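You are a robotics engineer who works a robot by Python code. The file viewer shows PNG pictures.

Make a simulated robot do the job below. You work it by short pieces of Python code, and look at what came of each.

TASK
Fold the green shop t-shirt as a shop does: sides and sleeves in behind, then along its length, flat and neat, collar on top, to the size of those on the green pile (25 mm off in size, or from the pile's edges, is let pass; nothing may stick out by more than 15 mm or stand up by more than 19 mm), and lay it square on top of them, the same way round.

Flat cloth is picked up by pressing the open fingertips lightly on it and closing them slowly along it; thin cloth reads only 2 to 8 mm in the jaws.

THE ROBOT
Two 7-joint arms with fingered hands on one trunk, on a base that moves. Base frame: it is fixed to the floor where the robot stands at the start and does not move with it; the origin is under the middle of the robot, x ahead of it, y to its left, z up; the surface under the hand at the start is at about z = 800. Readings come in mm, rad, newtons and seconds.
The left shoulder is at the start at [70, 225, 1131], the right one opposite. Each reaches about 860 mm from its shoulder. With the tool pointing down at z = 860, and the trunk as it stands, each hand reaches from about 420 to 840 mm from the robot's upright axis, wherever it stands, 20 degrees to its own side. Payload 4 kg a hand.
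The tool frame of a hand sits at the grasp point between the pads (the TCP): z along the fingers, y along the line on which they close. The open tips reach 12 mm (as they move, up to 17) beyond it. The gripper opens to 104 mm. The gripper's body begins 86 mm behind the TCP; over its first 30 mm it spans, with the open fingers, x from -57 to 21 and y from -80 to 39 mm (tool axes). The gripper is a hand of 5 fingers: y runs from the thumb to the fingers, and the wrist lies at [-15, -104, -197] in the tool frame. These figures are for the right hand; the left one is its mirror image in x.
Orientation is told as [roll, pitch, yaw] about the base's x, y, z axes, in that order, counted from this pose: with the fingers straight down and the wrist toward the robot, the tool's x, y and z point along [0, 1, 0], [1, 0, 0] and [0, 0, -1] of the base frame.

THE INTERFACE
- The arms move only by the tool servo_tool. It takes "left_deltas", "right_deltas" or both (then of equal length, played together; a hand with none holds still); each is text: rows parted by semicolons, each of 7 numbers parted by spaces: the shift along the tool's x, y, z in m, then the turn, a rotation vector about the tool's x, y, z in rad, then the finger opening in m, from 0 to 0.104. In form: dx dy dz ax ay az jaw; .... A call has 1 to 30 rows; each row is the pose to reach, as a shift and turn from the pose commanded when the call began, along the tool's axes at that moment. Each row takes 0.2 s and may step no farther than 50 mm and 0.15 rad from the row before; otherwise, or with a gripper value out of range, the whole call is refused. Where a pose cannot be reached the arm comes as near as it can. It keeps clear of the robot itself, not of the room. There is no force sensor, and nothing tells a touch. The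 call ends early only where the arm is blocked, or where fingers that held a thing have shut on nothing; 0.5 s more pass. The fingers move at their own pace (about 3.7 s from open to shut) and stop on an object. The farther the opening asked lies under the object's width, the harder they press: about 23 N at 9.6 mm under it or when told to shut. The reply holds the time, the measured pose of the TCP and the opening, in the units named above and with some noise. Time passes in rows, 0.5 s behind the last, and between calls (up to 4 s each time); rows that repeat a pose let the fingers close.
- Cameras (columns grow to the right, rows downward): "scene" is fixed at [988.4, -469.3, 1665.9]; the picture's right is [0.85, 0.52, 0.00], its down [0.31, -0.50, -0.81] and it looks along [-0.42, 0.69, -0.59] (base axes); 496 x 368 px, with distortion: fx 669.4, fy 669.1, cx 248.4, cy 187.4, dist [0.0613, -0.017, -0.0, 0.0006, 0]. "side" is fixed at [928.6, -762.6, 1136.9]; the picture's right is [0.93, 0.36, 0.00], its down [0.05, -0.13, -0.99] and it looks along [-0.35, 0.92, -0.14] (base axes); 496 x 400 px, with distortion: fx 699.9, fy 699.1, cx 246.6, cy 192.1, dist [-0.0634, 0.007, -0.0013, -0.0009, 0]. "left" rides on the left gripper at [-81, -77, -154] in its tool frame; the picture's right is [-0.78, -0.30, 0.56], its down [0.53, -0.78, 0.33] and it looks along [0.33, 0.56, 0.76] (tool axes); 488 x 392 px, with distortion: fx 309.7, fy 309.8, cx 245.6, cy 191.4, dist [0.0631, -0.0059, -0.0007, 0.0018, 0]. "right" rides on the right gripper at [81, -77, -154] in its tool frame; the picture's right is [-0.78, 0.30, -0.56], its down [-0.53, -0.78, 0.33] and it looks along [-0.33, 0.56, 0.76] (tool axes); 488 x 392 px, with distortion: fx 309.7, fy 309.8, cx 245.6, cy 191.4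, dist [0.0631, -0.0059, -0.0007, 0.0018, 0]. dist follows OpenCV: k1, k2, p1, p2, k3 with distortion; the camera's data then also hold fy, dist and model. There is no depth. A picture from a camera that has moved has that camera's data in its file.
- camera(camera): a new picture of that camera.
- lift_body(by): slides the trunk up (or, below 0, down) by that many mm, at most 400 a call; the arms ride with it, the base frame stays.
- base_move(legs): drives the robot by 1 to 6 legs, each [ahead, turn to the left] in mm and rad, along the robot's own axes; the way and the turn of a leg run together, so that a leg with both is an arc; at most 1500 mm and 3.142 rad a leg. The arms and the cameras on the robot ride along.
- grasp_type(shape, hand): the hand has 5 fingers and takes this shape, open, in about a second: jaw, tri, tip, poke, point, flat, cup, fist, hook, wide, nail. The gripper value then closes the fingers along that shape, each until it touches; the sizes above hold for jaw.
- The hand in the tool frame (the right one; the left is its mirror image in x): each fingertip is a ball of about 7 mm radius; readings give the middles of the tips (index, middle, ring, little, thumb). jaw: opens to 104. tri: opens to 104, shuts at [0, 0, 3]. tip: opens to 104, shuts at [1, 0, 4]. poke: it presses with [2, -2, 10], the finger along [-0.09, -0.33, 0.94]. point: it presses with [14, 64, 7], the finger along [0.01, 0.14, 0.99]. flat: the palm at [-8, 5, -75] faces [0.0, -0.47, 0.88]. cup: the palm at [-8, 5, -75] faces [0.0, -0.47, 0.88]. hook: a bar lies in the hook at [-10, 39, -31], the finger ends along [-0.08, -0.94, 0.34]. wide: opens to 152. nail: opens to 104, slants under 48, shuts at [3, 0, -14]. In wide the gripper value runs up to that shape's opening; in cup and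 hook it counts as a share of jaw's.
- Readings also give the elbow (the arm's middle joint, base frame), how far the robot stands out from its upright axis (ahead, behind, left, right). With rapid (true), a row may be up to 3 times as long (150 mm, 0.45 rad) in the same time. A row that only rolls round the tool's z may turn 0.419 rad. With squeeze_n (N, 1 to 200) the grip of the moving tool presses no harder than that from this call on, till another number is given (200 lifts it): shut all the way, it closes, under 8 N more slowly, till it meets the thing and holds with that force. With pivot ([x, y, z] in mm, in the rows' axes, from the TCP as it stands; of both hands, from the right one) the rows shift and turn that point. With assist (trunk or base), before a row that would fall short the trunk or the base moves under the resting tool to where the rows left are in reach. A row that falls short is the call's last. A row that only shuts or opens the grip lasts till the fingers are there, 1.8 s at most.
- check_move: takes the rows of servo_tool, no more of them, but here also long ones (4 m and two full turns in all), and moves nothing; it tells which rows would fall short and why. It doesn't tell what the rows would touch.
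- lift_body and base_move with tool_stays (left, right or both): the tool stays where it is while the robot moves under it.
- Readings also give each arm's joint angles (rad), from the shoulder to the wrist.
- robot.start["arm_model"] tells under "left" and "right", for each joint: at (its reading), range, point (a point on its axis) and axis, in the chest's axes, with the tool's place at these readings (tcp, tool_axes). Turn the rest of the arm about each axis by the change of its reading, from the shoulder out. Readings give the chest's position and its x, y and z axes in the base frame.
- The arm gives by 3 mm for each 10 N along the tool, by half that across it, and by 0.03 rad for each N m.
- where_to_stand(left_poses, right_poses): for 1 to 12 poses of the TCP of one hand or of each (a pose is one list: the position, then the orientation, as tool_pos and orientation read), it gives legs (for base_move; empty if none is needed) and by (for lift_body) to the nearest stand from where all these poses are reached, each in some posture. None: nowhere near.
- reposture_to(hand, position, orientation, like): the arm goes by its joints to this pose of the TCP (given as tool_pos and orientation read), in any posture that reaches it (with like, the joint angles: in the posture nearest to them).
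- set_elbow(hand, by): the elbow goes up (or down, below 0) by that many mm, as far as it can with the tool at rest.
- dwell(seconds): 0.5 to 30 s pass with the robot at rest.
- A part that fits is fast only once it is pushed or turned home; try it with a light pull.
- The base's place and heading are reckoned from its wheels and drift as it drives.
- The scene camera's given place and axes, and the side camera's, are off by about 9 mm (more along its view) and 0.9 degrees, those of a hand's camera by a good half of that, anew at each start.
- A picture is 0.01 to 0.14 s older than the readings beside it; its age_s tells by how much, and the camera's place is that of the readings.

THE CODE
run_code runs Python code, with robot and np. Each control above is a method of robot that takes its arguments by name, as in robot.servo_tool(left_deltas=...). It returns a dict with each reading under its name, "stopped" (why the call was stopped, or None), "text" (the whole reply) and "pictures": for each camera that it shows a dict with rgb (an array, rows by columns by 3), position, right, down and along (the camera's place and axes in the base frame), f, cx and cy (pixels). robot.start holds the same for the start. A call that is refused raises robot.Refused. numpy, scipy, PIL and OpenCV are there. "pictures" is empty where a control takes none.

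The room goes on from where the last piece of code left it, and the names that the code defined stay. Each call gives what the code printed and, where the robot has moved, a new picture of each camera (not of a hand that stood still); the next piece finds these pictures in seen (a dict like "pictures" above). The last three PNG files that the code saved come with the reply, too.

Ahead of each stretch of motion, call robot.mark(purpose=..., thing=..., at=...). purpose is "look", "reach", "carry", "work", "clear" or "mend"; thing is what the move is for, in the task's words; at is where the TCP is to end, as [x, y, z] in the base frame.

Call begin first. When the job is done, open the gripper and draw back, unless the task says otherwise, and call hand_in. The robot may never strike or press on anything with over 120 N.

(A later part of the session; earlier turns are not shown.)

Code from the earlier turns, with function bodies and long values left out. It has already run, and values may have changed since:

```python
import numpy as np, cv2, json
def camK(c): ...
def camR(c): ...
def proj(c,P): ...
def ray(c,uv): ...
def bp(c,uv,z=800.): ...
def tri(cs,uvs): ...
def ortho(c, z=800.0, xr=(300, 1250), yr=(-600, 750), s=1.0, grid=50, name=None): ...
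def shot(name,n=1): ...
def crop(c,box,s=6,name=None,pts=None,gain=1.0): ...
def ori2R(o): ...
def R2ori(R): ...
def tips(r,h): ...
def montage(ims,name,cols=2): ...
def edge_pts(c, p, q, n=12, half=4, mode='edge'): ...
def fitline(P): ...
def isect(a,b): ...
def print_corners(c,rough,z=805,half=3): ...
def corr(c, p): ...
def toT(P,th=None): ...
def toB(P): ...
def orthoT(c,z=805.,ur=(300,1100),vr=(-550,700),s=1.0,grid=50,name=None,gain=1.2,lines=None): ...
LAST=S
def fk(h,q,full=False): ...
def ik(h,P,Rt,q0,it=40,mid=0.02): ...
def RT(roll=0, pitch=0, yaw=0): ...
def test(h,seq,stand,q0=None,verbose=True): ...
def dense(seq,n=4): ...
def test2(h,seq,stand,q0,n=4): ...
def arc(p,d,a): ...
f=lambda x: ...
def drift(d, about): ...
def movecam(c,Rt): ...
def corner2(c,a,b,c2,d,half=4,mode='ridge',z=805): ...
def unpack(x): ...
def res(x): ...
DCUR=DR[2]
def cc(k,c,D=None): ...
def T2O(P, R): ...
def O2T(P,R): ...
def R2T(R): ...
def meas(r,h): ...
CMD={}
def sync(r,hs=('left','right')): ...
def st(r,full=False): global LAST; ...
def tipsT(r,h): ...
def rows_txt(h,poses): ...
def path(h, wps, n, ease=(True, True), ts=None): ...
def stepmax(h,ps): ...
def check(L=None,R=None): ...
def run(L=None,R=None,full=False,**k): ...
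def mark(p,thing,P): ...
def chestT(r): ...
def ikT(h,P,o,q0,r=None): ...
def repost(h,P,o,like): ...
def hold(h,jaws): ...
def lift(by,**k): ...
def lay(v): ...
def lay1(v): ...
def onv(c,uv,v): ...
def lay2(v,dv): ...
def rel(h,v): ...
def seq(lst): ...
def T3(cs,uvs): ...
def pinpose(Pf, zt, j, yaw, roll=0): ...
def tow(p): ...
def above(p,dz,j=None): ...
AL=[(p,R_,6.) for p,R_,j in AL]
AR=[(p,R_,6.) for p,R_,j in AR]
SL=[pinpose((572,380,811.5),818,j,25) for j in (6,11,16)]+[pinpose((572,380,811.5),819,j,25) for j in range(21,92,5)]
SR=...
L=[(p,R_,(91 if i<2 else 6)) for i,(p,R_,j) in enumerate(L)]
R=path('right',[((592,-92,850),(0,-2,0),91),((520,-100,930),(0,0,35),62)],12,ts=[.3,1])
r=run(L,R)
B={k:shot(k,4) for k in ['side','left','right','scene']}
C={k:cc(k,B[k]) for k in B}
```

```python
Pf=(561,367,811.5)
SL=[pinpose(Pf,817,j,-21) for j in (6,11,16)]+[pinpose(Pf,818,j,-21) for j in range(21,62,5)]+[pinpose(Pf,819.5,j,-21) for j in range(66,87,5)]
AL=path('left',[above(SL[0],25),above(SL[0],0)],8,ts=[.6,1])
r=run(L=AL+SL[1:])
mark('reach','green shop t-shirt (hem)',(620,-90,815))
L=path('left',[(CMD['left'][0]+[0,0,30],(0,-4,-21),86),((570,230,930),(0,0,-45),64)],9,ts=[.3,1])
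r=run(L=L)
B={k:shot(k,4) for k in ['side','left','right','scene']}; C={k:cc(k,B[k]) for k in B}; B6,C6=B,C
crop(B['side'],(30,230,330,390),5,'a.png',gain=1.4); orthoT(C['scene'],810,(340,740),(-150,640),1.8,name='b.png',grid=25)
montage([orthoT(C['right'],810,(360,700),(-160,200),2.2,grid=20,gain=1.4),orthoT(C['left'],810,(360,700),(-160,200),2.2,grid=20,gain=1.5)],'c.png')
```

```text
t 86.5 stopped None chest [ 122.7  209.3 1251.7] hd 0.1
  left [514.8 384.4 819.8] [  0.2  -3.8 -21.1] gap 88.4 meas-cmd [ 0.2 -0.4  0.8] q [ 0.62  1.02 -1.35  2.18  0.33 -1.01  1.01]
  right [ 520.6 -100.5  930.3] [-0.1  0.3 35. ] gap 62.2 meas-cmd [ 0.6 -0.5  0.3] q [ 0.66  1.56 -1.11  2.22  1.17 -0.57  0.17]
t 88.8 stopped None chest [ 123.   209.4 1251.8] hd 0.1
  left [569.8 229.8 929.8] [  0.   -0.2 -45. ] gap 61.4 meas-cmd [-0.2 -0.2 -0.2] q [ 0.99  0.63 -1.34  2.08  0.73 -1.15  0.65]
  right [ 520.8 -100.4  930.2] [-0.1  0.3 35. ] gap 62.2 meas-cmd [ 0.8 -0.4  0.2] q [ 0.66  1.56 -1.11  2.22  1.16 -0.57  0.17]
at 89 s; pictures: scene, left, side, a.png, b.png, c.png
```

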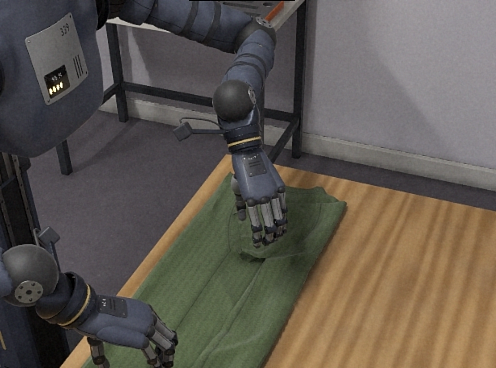

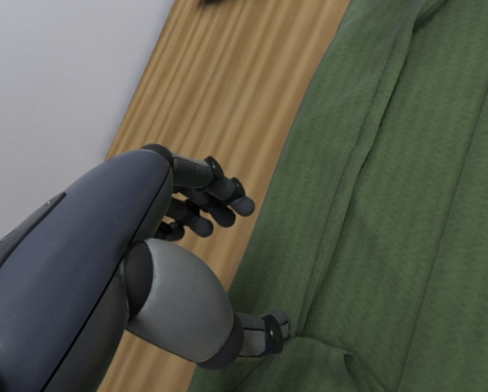

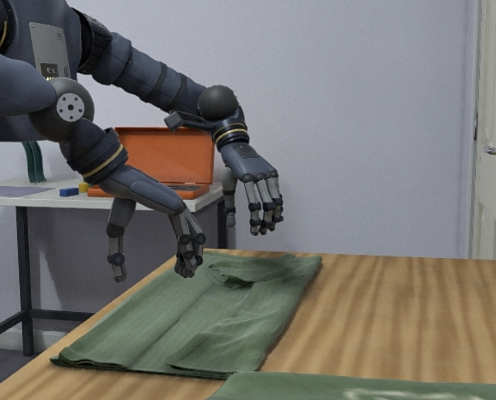

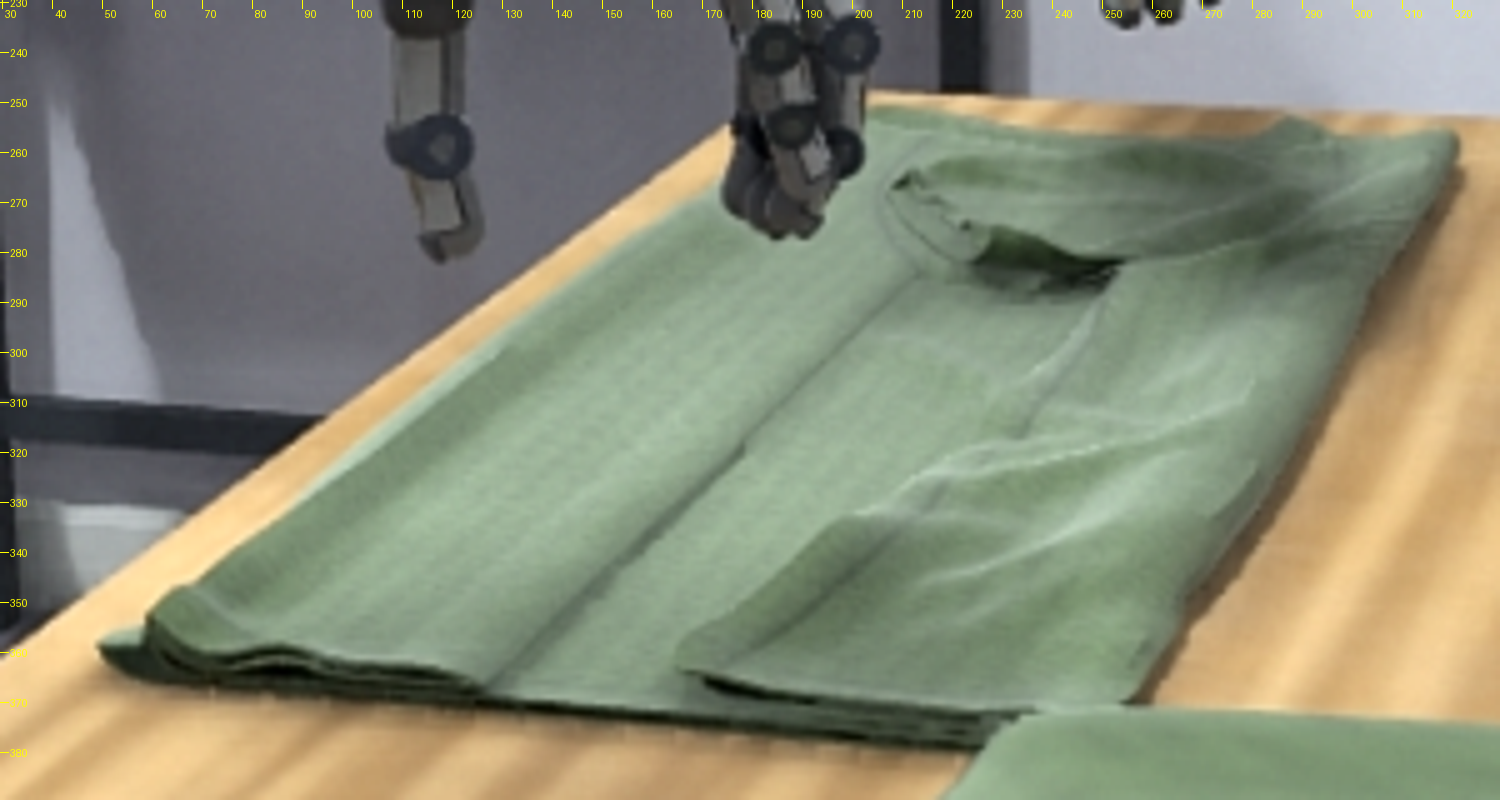

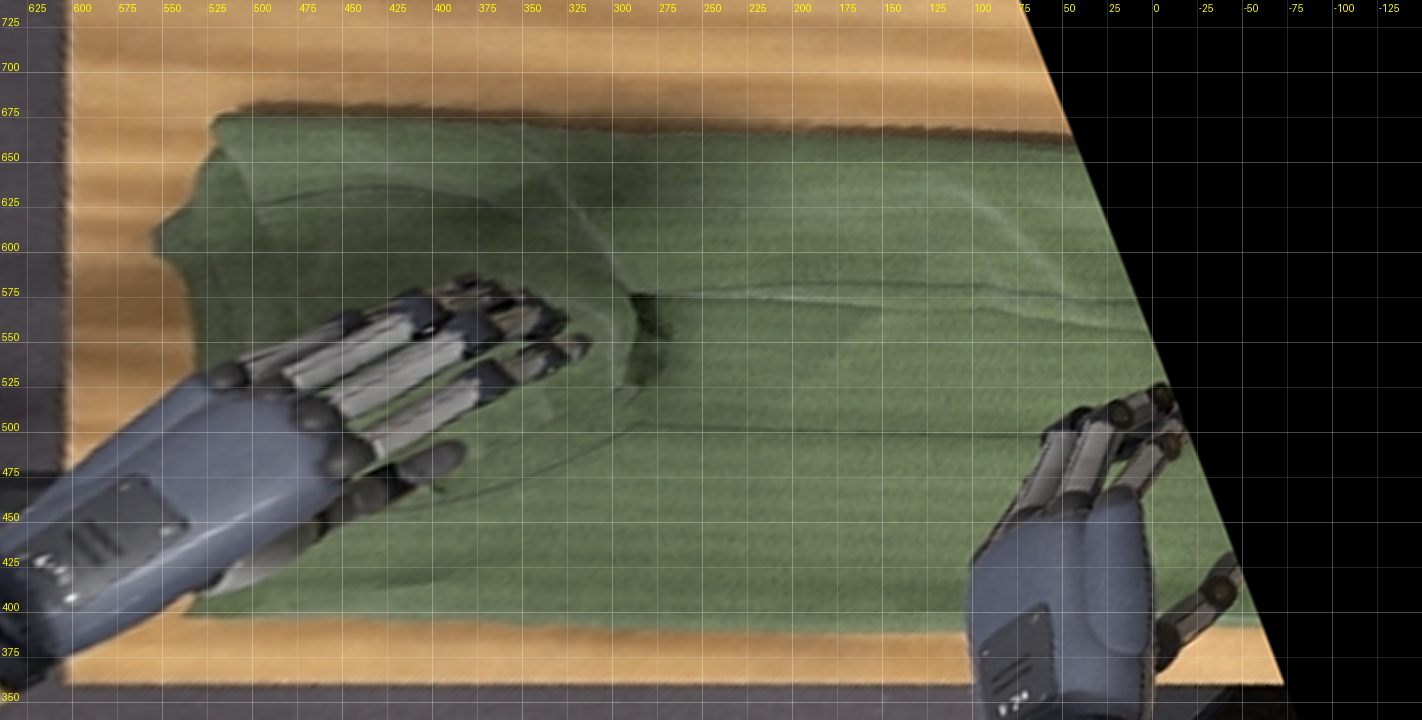

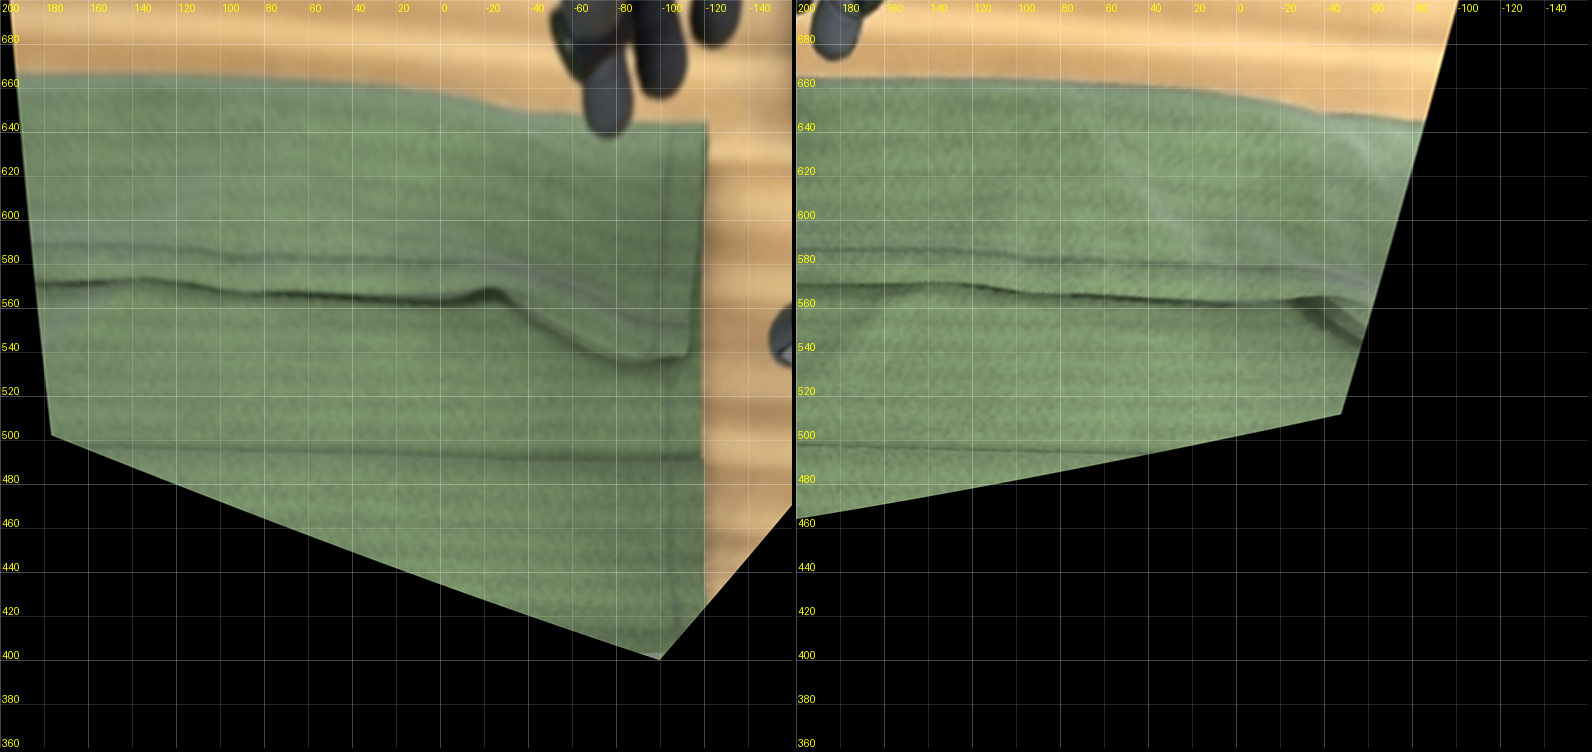

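```python
stand=(122.8,209.5,0,1252)
for zc in (1252,1180):
  stand=(122.8,209.5,0,zc); print('trunk',zc)
  q=test2('left',[((570,230,930),(0,0,-45)),((615,-78,815),(0,0,-90)),((617,0,1000),(0,0,-90)),((620,160,1110),(0,0,-90)),((625,330,980),(0,5,-90)),((628,470,835),(0,10,-90))],stand,LAST['left_joint angles'])
  q=test2('right',[((520,-100,930),(0,0,35)),((425,-78,815),(0,0,90)),((427,0,1000),(0,0,90)),((430,160,1110),(0,5,90)),((435,330,980),(0,10,90)),((438,420,880),(0,10,90)),((438,470,835),(0,10,90))],stand,LAST['right_joint angles'])
WL=[((610,-40,880),(0,0,-85),56),((615,-78,812),(0,0,-90),56),((617,0,1000),(0,0,-90),0),((620,160,1110),(0,0,-90),0),((625,330,980),(0,5,-90),0),((628,470,835),(0,10,-90),0)]
WR=[((430,-80,880),(0,0,85),56),((425,-78,812),(0,0,90),56),((427,0,1000),(0,0,90),0),((430,160,1110),(0,5,90),0),((435,330,980),(0,10,90),0),((438,470,835),(0,10,90),0)]
ts=[.2,.26,.45,.62,.81,1]
check(path('left',WL,30,ease=(False,False),ts=ts),path('right',WR,30,ease=(False,False),ts=ts))
```

```text
trunk 1252
l ((570, 230, 930), (0, 0, -45)) err 0 0.00 m 0.43 [ 0.98  0.63 -1.33  2.08  0.73 -1.15  0.64] el [ 426.  613. 1101.]
l ((615, -78, 815), (0, 0, -90)) err 81 0.10 m 0.02 [ 1.03 -0.38 -1.4   0.42  1.49 -0.82 -0.88] el [ 450.  293. 1100.]
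l ((617, 0, 1000), (0, 0, -90)) err 0 0.00 m 0.32 [ 1.29 -0.08 -1.34  1.19  1.45 -1.09 -0.39] el [ 508.  388. 1166.]
l ((620, 160, 1110), (0, 0, -90)) err 0 0.00 m 0.73 [ 1.44  0.36 -1.22  1.59  1.68 -1.27 -0.38] el [ 506.  532. 1217.]
l ((625, 330, 980), (0, 5, -90)) err 0 0.00 m 0.82 [ 1.04  0.79 -1.09  1.69  1.75 -1.18 -0.86] el [ 409.  656. 1136.]
l ((628, 470, 835), (0, 10, -90)) err 0 0.00 m 0.73 [ 0.64  0.82 -0.79  1.27  1.85 -1.28 -1.52] el [ 344.  666. 1072.]
r ((520, -100, 930), (0, 0, 35)) err 0 0.00 m 0.29 [ 0.63  1.56 -1.09  2.22  1.17 -0.57  0.17] el [ 212. -346. 1241.]
r ((425, -78, 815), (0, 0, 90)) err 0 0.00 m 0.52 [ 0.36  1.38 -1.07  1.99  1.81 -0.73 -1.38] el [ 229. -336. 1181.]
r ((427, 0, 1000), (0, 0, 90)) err 0 0.00 m 0.12 [ 0.61  1.42 -0.78  2.4   1.8  -1.05 -0.77] el [ 240. -340. 1209.]
r ((430, 160, 1110), (0, 5, 90)) err 0 0.00 m 0.09 [ 1.2   0.82 -0.98  2.43  1.66 -1.23 -0.03] el [ 417. -246. 1178.]
r ((435, 330, 980), (0, 10, 90)) err 0 0.00 m 0.38 [ 1.01  0.35 -1.38  2.13  1.02 -1.01  0.12] el [ 463. -110. 1087.]
r ((438, 420, 880), (0, 10, 90)) err 0 0.00 m 0.49 [ 0.79  0.09 -1.44  1.75  0.83 -0.91 -0.04] el [ 429.  -25. 1021.]
r ((438, 470, 835), (0, 10, 90)) err 0 0.00 m 0.33 [ 0.69 -0.07 -1.43  1.49  0.79 -0.84 -0.16] el [ 404.   26. 1001.]
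trunk 1180
l ((570, 230, 930), (0, 0, -45)) err 0 0.00 m 0.36 [ 1.15  0.63 -1.29  2.15  0.9  -1.25  0.68] el [ 448.  615. 1073.]
l ((615, -78, 815), (0, 0, -90)) err 25 0.03 m 0.02 [ 1.14 -0.38 -1.4   0.63  1.45 -0.91 -0.68] el [ 465.  293. 1058.]
l ((617, 0, 1000), (0, 0, -90)) err 0 0.00 m 0.32 [ 1.44 -0.08 -1.32  1.21  1.56 -1.15 -0.34] el [ 518.  388. 1142.]
l ((620, 160, 1110), (0, 0, -90)) err 0 0.00 m 0.66 [ 1.58  0.33 -1.19  1.52  1.79 -1.35 -0.36] el [ 510.  524. 1192.]
l ((625, 330, 980), (0, 5, -90)) err 0 0.00 m 0.74 [ 1.19  0.81 -1.08  1.72  1.83 -1.26 -0.77] el [ 420.  660. 1099.]
l ((628, 470, 835), (0, 10, -90)) err 0 0.00 m 0.70 [ 0.74  0.93 -0.83  1.42  1.91 -1.3  -1.38] el [ 344.  689. 1034.]
r ((520, -100, 930), (0, 0, 35)) err 0 0.00 m 0.22 [ 0.75  1.65 -0.99  2.29  1.4  -0.72  0.1 ] el [ 195. -346. 1194.]
r ((425, -78, 815), (0, 0, 90)) err 0 0.00 m 0.37 [ 0.52  1.52 -1.1   2.14  1.89 -0.8  -1.3 ] el [ 217. -344. 1155.]
r ((427, 0, 1000), (0, 0, 90)) err 0 0.00 m 0.10 [ 0.84  1.43 -0.73  2.42  1.99 -1.19 -0.68] el [ 246. -341. 1152.]
r ((430, 160, 1110), (0, 5, 90)) err 0 0.00 m 0.16 [ 1.44  0.79 -0.95  2.35  1.88 -1.28  0.03] el [ 435. -240. 1160.]
r ((435, 330, 980), (0, 10, 90)) err 0 0.00 m 0.33 [ 1.27  0.34 -1.38  2.18  1.19 -1.    0.25] el [ 497. -106. 1088.]
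r ((438, 420, 880), (0, 10, 90)) err 0 0.00 m 0.48 [ 1.02  0.08 -1.47  1.86  0.93 -0.95  0.15] el [ 475.  -23. 1008.]
r ((438, 470, 835), (0, 10, 90)) err 0 0.00 m 0.34 [ 0.88 -0.06 -1.46  1.64  0.86 -0.91  0.04] el [447.  25. 973.]
left 30 rows, max step 61.0 mm 0.160 rad
right 30 rows, max step 47.2 mm 0.208 rad
left hand would fall short: row 7, 8, 9, 10 (row 7: the arm would meet the robot's body; short by 20.0 mm and 0.017 rad; another posture of the arm reaches the last pose; with assist the robot looks for a place from which the rows are in reach)
left fingertips at the last pose, as now bent (base frame): [[546.0, 531.0, 837.0], [563.0, 533.0, 838.0], [579.0, 536.0, 842.0], [594.0, 538.0, 854.0], [539.0, 604.0, 826.0]]
right fingertips at the last pose, as now bent (base frame): [[346.0, 575.0, 838.0], [362.0, 578.0, 838.0], [378.0, 581.0, 842.0], [394.0, 579.0, 853.0], [364.0, 501.0, 826.0]]
at 89 s; pictures: scene, side
```

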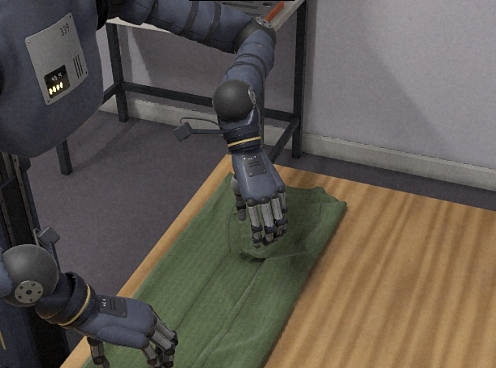

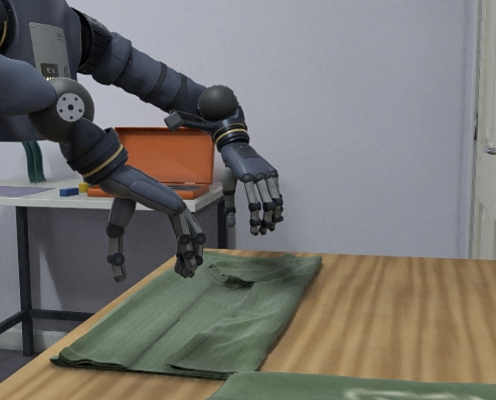

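```python
def summary(h,seq_,stand,q0):
    o=test(h,dense(seq_,3),stand,q0,False); return [ (round(o[i][1]),round(o[i][3],2)) for i in range(0,len(o),3)]
for hd in (-10,-15,-20):
  for zc in (1180,1240):
    stand=(122.8,209.5,hd,zc)
    a=summary('left',[((570,130,930),(0,0,-60)),((615,-78,813),(0,0,-90)),((620,100,1110),(0,0,-90)),((628,420,835),(0,10,-90))],stand,LAST['left_joint angles'])
    b=summary('right',[((480,-100,930),(0,0,45)),((425,-78,813),(0,0,90)),((427,-20,1000),(0,0,90)),((430,100,1110),(0,5,90)),((438,380,835),(0,10,90)),((438,420,835),(0,10,90)),((438,460,835),(0,15,90)),((438,500,835),(0,20,90))],stand,LAST['right_joint angles'])
    print(hd,zc,'L',a,'R',b)
```

```text
-10 1180 L [(0, np.float64(0.44)), (0, np.float64(0.29)), (0, np.float64(0.66)), (0, np.float64(0.84))] R [(0, np.float64(0.27)), (0, np.float64(0.47)), (0, np.float64(0.24)), (0, np.float64(0.27)), (0, np.float64(0.44)), (0, np.float64(0.32)), (0, np.float64(0.24)), (0, np.float64(0.16))]
-10 1240 L [(0, np.float64(0.49)), (0, np.float64(0.23)), (0, np.float64(0.72)), (0, np.float64(0.89))] R [(0, np.float64(0.32)), (0, np.float64(0.59)), (0, np.float64(0.25)), (0, np.float64(0.21)), (0, np.float64(0.45)), (0, np.float64(0.32)), (0, np.float64(0.24)), (0, np.float64(0.16))]
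-15 1180 L [(0, np.float64(0.36)), (0, np.float64(0.42)), (0, np.float64(0.66)), (0, np.float64(0.7))] R [(0, np.float64(0.33)), (0, np.float64(0.53)), (0, np.float64(0.31)), (0, np.float64(0.34)), (0, np.float64(0.36)), (0, np.float64(0.24)), (0, np.float64(0.16)), (0, np.float64(0.08))]
-15 1240 L [(0, np.float64(0.41)), (0, np.float64(0.37)), (0, np.float64(0.72)), (0, np.float64(0.78))] R [(0, np.float64(0.38)), (0, np.float64(0.65)), (0, np.float64(0.32)), (0, np.float64(0.28)), (0, np.float64(0.36)), (0, np.float64(0.24)), (0, np.float64(0.16)), (0, np.float64(0.08))]
-20 1180 L [(0, np.float64(0.29)), (0, np.float64(0.56)), (0, np.float64(0.66)), (0, np.float64(0.48))] R [(0, np.float64(0.39)), (0, np.float64(0.6)), (0, np.float64(0.38)), (0, np.float64(0.41)), (0, np.float64(0.27)), (0, np.float64(0.15)), (0, np.float64(0.08)), (11, np.float64(0.02))]
-20 1240 L [(0, np.float64(0.34)), (0, np.float64(0.51)), (0, np.float64(0.68)), (0, np.float64(0.58))] R [(0, np.float64(0.45)), (0, np.float64(0.72)), (0, np.float64(0.39)), (0, np.float64(0.36)), (0, np.float64(0.28)), (0, np.float64(0.16)), (0, np.float64(0.09)), (13, np.float64(0.02))]
at 89 s; pictures: none, as the robot has not moved
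```

```python
mark('reach','green shop t-shirt (hem)',(615,-78,815))
r=robot.base_move(legs=[[0,-0.21]]); sync(r); st(r); S7=r
B={k:shot(k,4) for k in ['side','left','right','scene']}; C={k:cc(k,B[k]) for k in B}; B7=B
WL=[((610,-40,880),(0,0,-85),56),((615,-78,812),(0,0,-90),56),((617,-20,1000),(0,0,-90),0),((620,120,1110),(0,0,-90),0),((625,300,980),(0,5,-90),0),((628,450,835),(0,10,-90),0)]
WR=[((430,-80,880),(0,0,85),56),((425,-78,812),(0,0,90),56),((427,-20,1000),(0,0,90),0),((430,120,1110),(0,5,90),0),((435,300,980),(0,10,90),0),((438,450,835),(0,10,90),0)]
ts=[.24,.3,.46,.62,.81,1]
check(path('left',WL,30,ease=(False,False),ts=ts),path('right',WR,30,ease=(False,False),ts=ts))
T7=np.r_[[ (DCUR[0]@p+DCUR[1]) for p in np.r_[tips(r,'left'),tips(r,'right')]]]
montage([crop(B['scene'],(200,200,320,320),6,gain=1.4,pts=proj(C['scene'],T7)),crop(B['side'],(190,170,310,290),6,gain=1.4,pts=proj(C['side'],T7)),crop(B['side'],(20,220,160,340),5,gain=1.4,pts=proj(C['side'],T7))],'a.png')
montage([orthoT(C['right'],803,(330,700),(-200,200),2,grid=20,gain=1.4),orthoT(C['left'],803,(330,700),(-200,200),2,grid=20,gain=1.5)],'c.png')
```

```text
t 90.1 stopped None chest [ 123.5  209.9 1251.8] hd -12.2
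  left [564.7 135.2 929.1] [ -0.1  -0.1 -57.1] gap 64.0 meas-cmd [0. 0. 0.] q [ 0.99  0.63 -1.34  2.08  0.73 -1.15  0.65]
  right [ 446.4 -176.4  929.9] [-0.1  0.2 22.9] gap 62.2 meas-cmd [0. 0. 0.] q [ 0.65  1.56 -1.12  2.22  1.16 -0.57  0.17]
left 30 rows, max step 53.4 mm 0.081 rad
right 30 rows, max step 53.3 mm 0.221 rad
every row is in reach
left fingertips at the last pose, as now bent (base frame): [[549.0, 511.0, 838.0], [566.0, 514.0, 838.0], [582.0, 516.0, 843.0], [597.0, 519.0, 855.0], [542.0, 589.0, 826.0]]
right fingertips at the last pose, as now bent (base frame): [[349.0, 555.0, 838.0], [366.0, 558.0, 838.0], [381.0, 561.0, 842.0], [397.0, 560.0, 853.0], [367.0, 481.0, 826.0]]
at 90 s; pictures: scene, right, left, side, a.png, c.png
```

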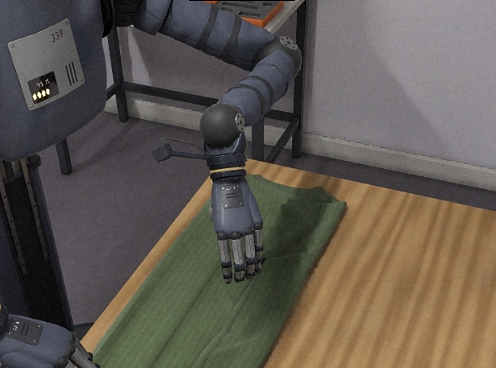

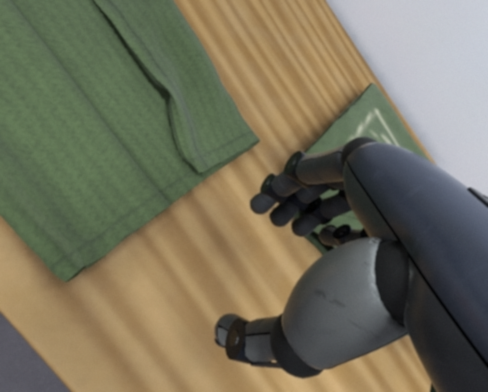

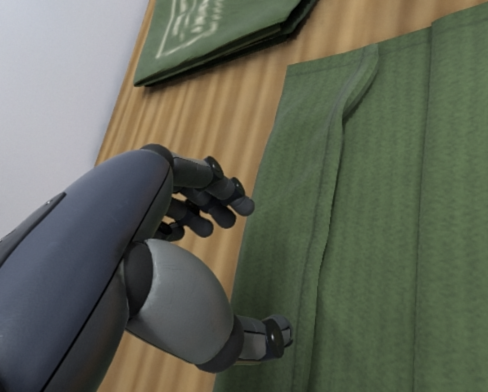

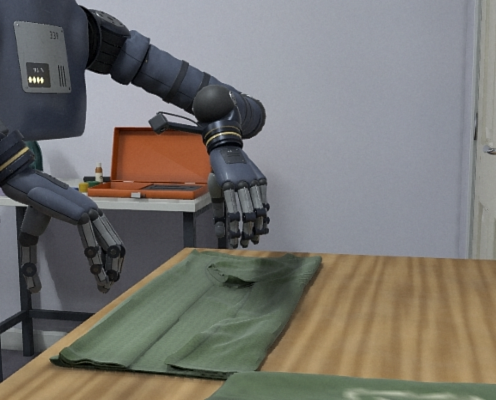

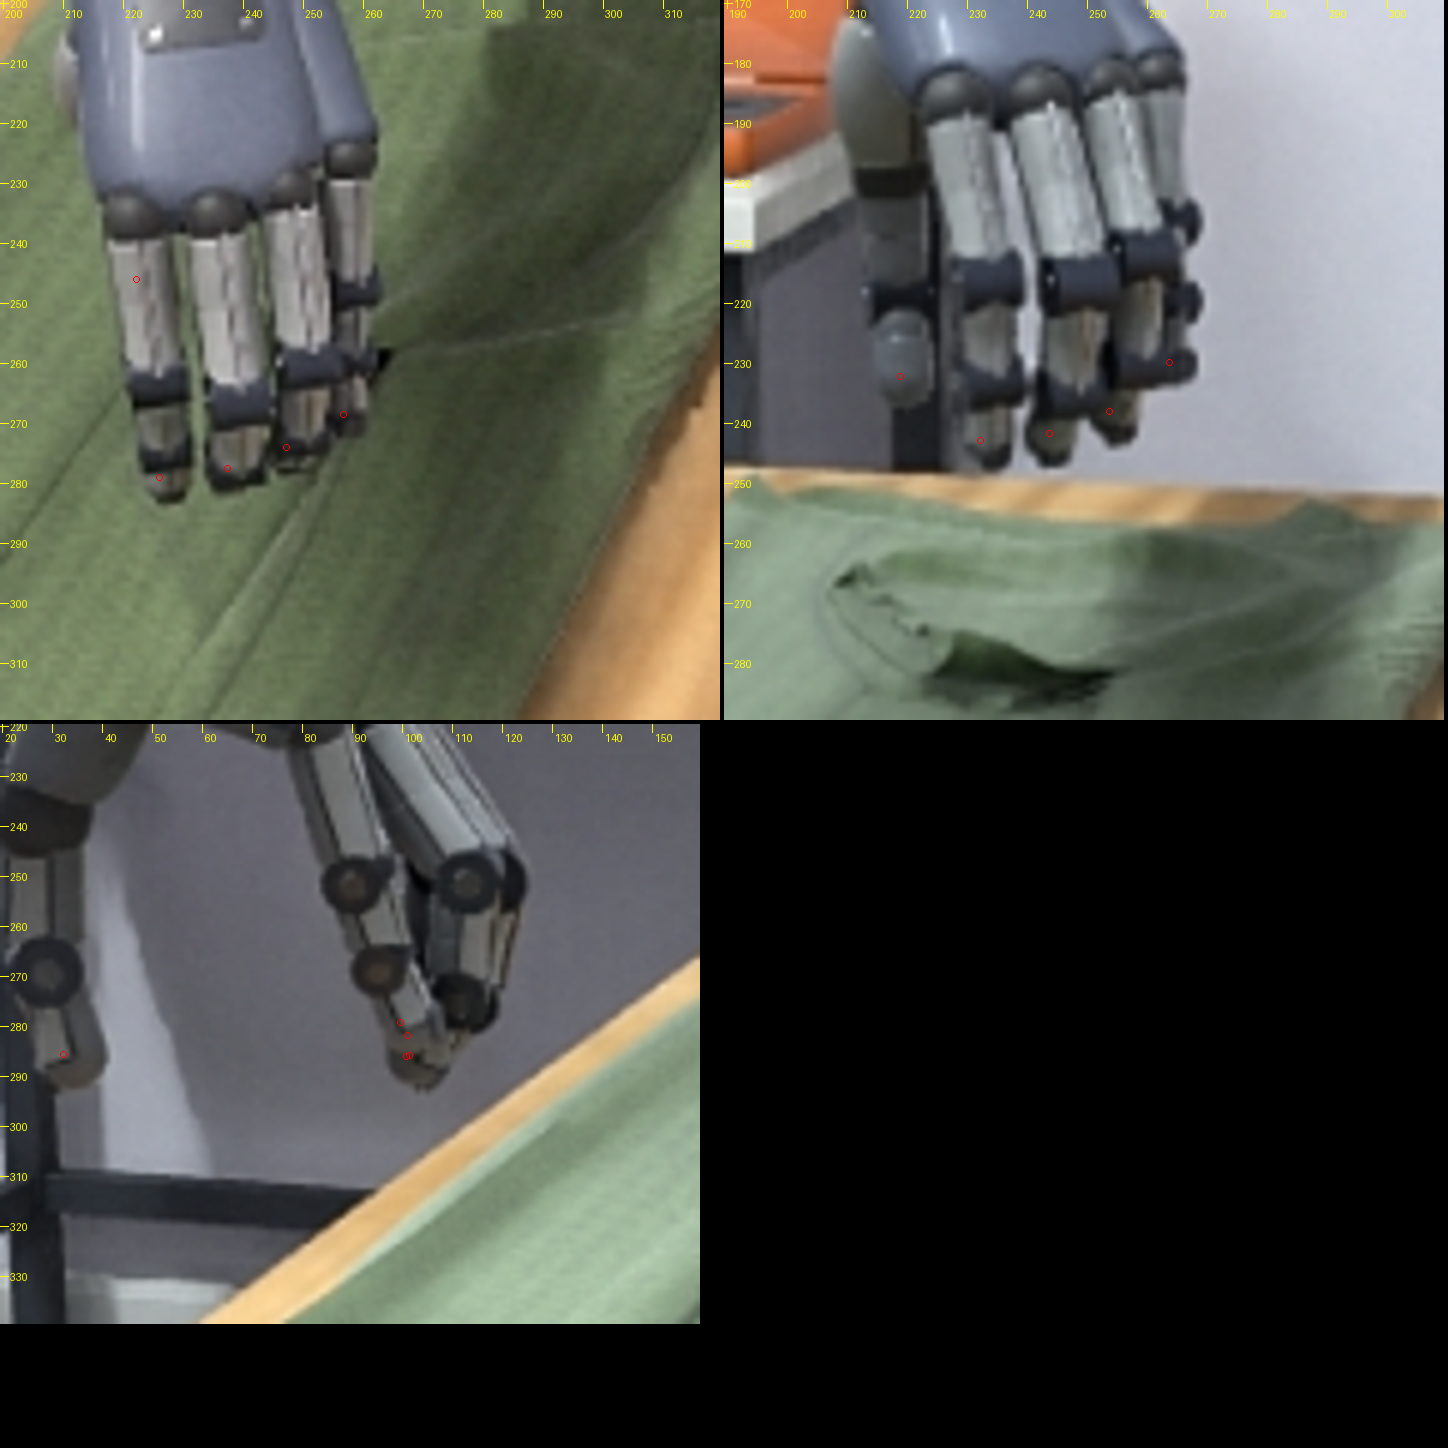

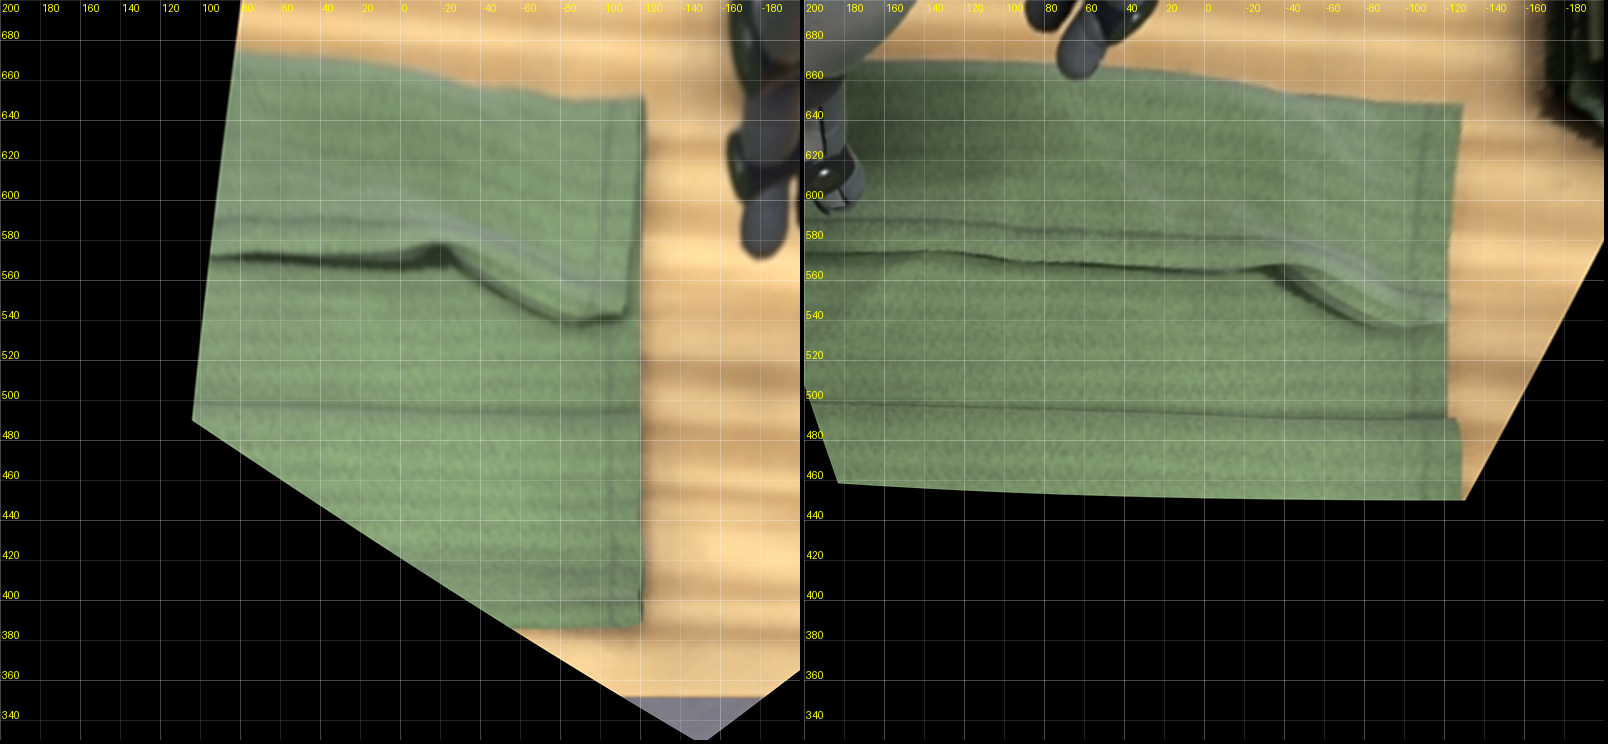

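```python
WL=[((598,-30,885),(0,0,-84),56),((604,-77,842),(0,-1,-90),56),((604,-79,813.3),(0,-1,-90),56)]
WR=[((432,-105,885),(0,0,75),56),((427,-80,842),(0,0,90),56),((427,-79,813.3),(0,0,90),56)]
L=path('left',WL,16,ts=[.6,.87,1]); R=path('right',WR,16,ts=[.6,.87,1]); print(stepmax('left',L),stepmax('right',R))
r=run(L,R,full=True); print(tipsT(r,'left').round(1)); print(tipsT(r,'right').round(1))
```

```text
(np.float64(24.656844793923494), np.float64(0.07072009414063402)) (np.float64(15.268626439742214), np.float64(0.1304414467361581))
t 93.7 stopped None chest [ 122.2  210.1 1251.4] hd -12.2
  left [603.5 -79.7 816.3] [  0.   -0.7 -89.8] gap 55.9 meas-cmd [-0.5 -0.7  3. ] q [ 1.05 -0.1  -1.49  0.89  1.35 -0.77 -0.47]
    tips [[-5.9, 34.1, 4.2], [10.9, 33.9, 4.3], [27.7, 36.0, 0.7], [42.8, 37.3, -12.5], [0.1, -36.5, 2.8]]
  right [426.6 -78.5 815.2] [-0.1  0.1 89.7] gap 57.0 meas-cmd [-0.4  0.5  1.9] q [ 0.62  1.09 -1.17  1.86  1.69 -0.98 -1.3 ]
    tips [[6.5, 35.5, 3.7], [-11.1, 34.6, 3.9], [-27.0, 35.5, -0.3], [-42.8, 38.1, -12.0], [-0.1, -37.0, 2.6]]
[[ 597.7 -113.7  811.7]
 [ 614.5 -113.5  811.6]
 [ 631.3 -115.6  815.2]
 [ 646.4 -117.   828.4]
 [ 603.5  -43.1  813.9]]
[[ 420.3  -42.9  811.6]
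 [ 437.9  -43.9  811.4]
 [ 453.8  -43.1  815.6]
 [ 469.6  -40.6  827.4]
 [ 426.6 -115.4  812.5]]
at 94 s; pictures: scene, right, left, side
```

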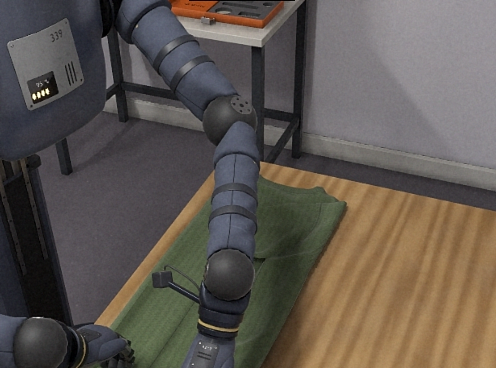

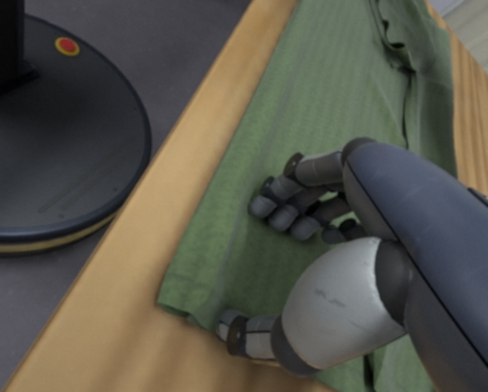

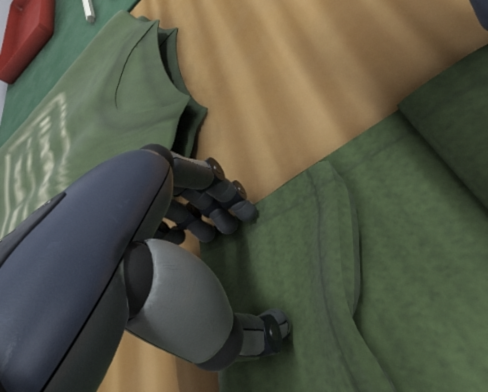

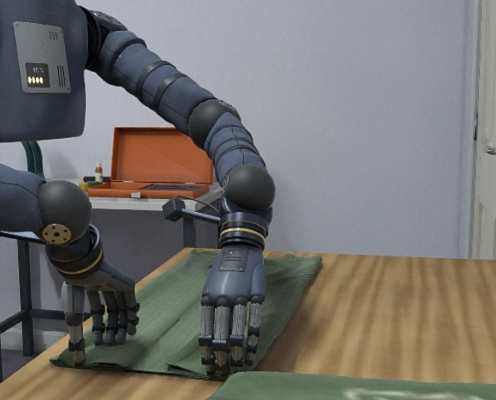

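```python
BP=shot('left',6); CPile=cc('left',BP)
mark('work','green shop t-shirt (fold along its length)',(628,450,835))
CMDL=CMD['left'][0]+[0,0,1.0]
r=run([(CMDL,CMD['left'][1],j) for j in (20,0,0)],hold('right',[20,0,0]),full=True,squeeze_n=14)
L=path('left',[((604,-78,835),(0,0,-90),0),((606,-68,900),(0,0,-90),0)],7)
R=path('right',[((427,-78,835),(0,0,90),0),((428,-68,900),(0,0,90),0)],7)
r=run(L,R,full=True)
B={k:shot(k,3) for k in ['side','left','right','scene']}; C={k:cc(k,B[k]) for k in B}
crop(B['side'],(30,230,330,390),5,'a.png',gain=1.5); crop(BP,(0,0,230,220),5,'b.png',gain=1.6)
montage([crop(B['left'],(180,100,488,392),3,gain=1.6),crop(B['right'],(60,100,368,392),3,gain=1.6)],'c.png')
```

```text
t 96.5 stopped None chest [ 122.1  210.3 1251.2] hd -12.2
  left [603.4 -79.2 817.2] [ -0.   -1.  -89.8] gap 0.0 meas-cmd [-0.6 -0.2  2.9] q [ 1.05 -0.11 -1.49  0.89  1.35 -0.77 -0.46]
    tips [[-5.1, 4.2, 3.9], [9.9, 2.6, 4.6], [28.5, 1.2, 0.8], [42.4, 1.9, -11.8], [1.1, -14.7, 3.5]]
  right [426.9 -78.  815.8] [-0.2  0.1 89.8] gap 0.0 meas-cmd [-0.1  1.   2.5] q [ 0.62  1.09 -1.17  1.87  1.69 -0.98 -1.3 ]
    tips [[6.6, 3.0, 3.6], [-10.4, 5.7, 4.3], [-26.9, 0.3, 0.9], [-43.5, 2.3, -12.0], [-0.3, -13.7, 2.7]]
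t 98.4 stopped None chest [ 122.9  209.4 1252.3] hd -12.2
  left [605.5 -67.7 900.2] [  0.3  -0.1 -89.8] gap 0.0 meas-cmd [-0.5  0.3  0.2] q [ 1.18  0.01 -1.46  1.16  1.33 -0.88 -0.28]
    tips [[-5.1, 4.2, 3.9], [10.6, 2.5, 4.2], [28.5, 1.2, 0.8], [42.4, 1.9, -11.8], [1.6, -14.3, 3.8]]
  right [427.2 -68.  900.2] [ 0.   0.2 89.7] gap 0.0 meas-cmd [-0.8  0.   0.2] q [ 0.74  1.17 -1.12  2.05  1.74 -1.08 -1.13]
    tips [[9.1, 2.7, 4.4], [-11.0, 5.6, 4.5], [-27.7, 1.0, 0.9], [-43.5, 2.3, -12.0], [-1.2, -13.9, 4.0]]
at 99 s; pictures: scene, right, left, side, a.png, b.png, c.png
```

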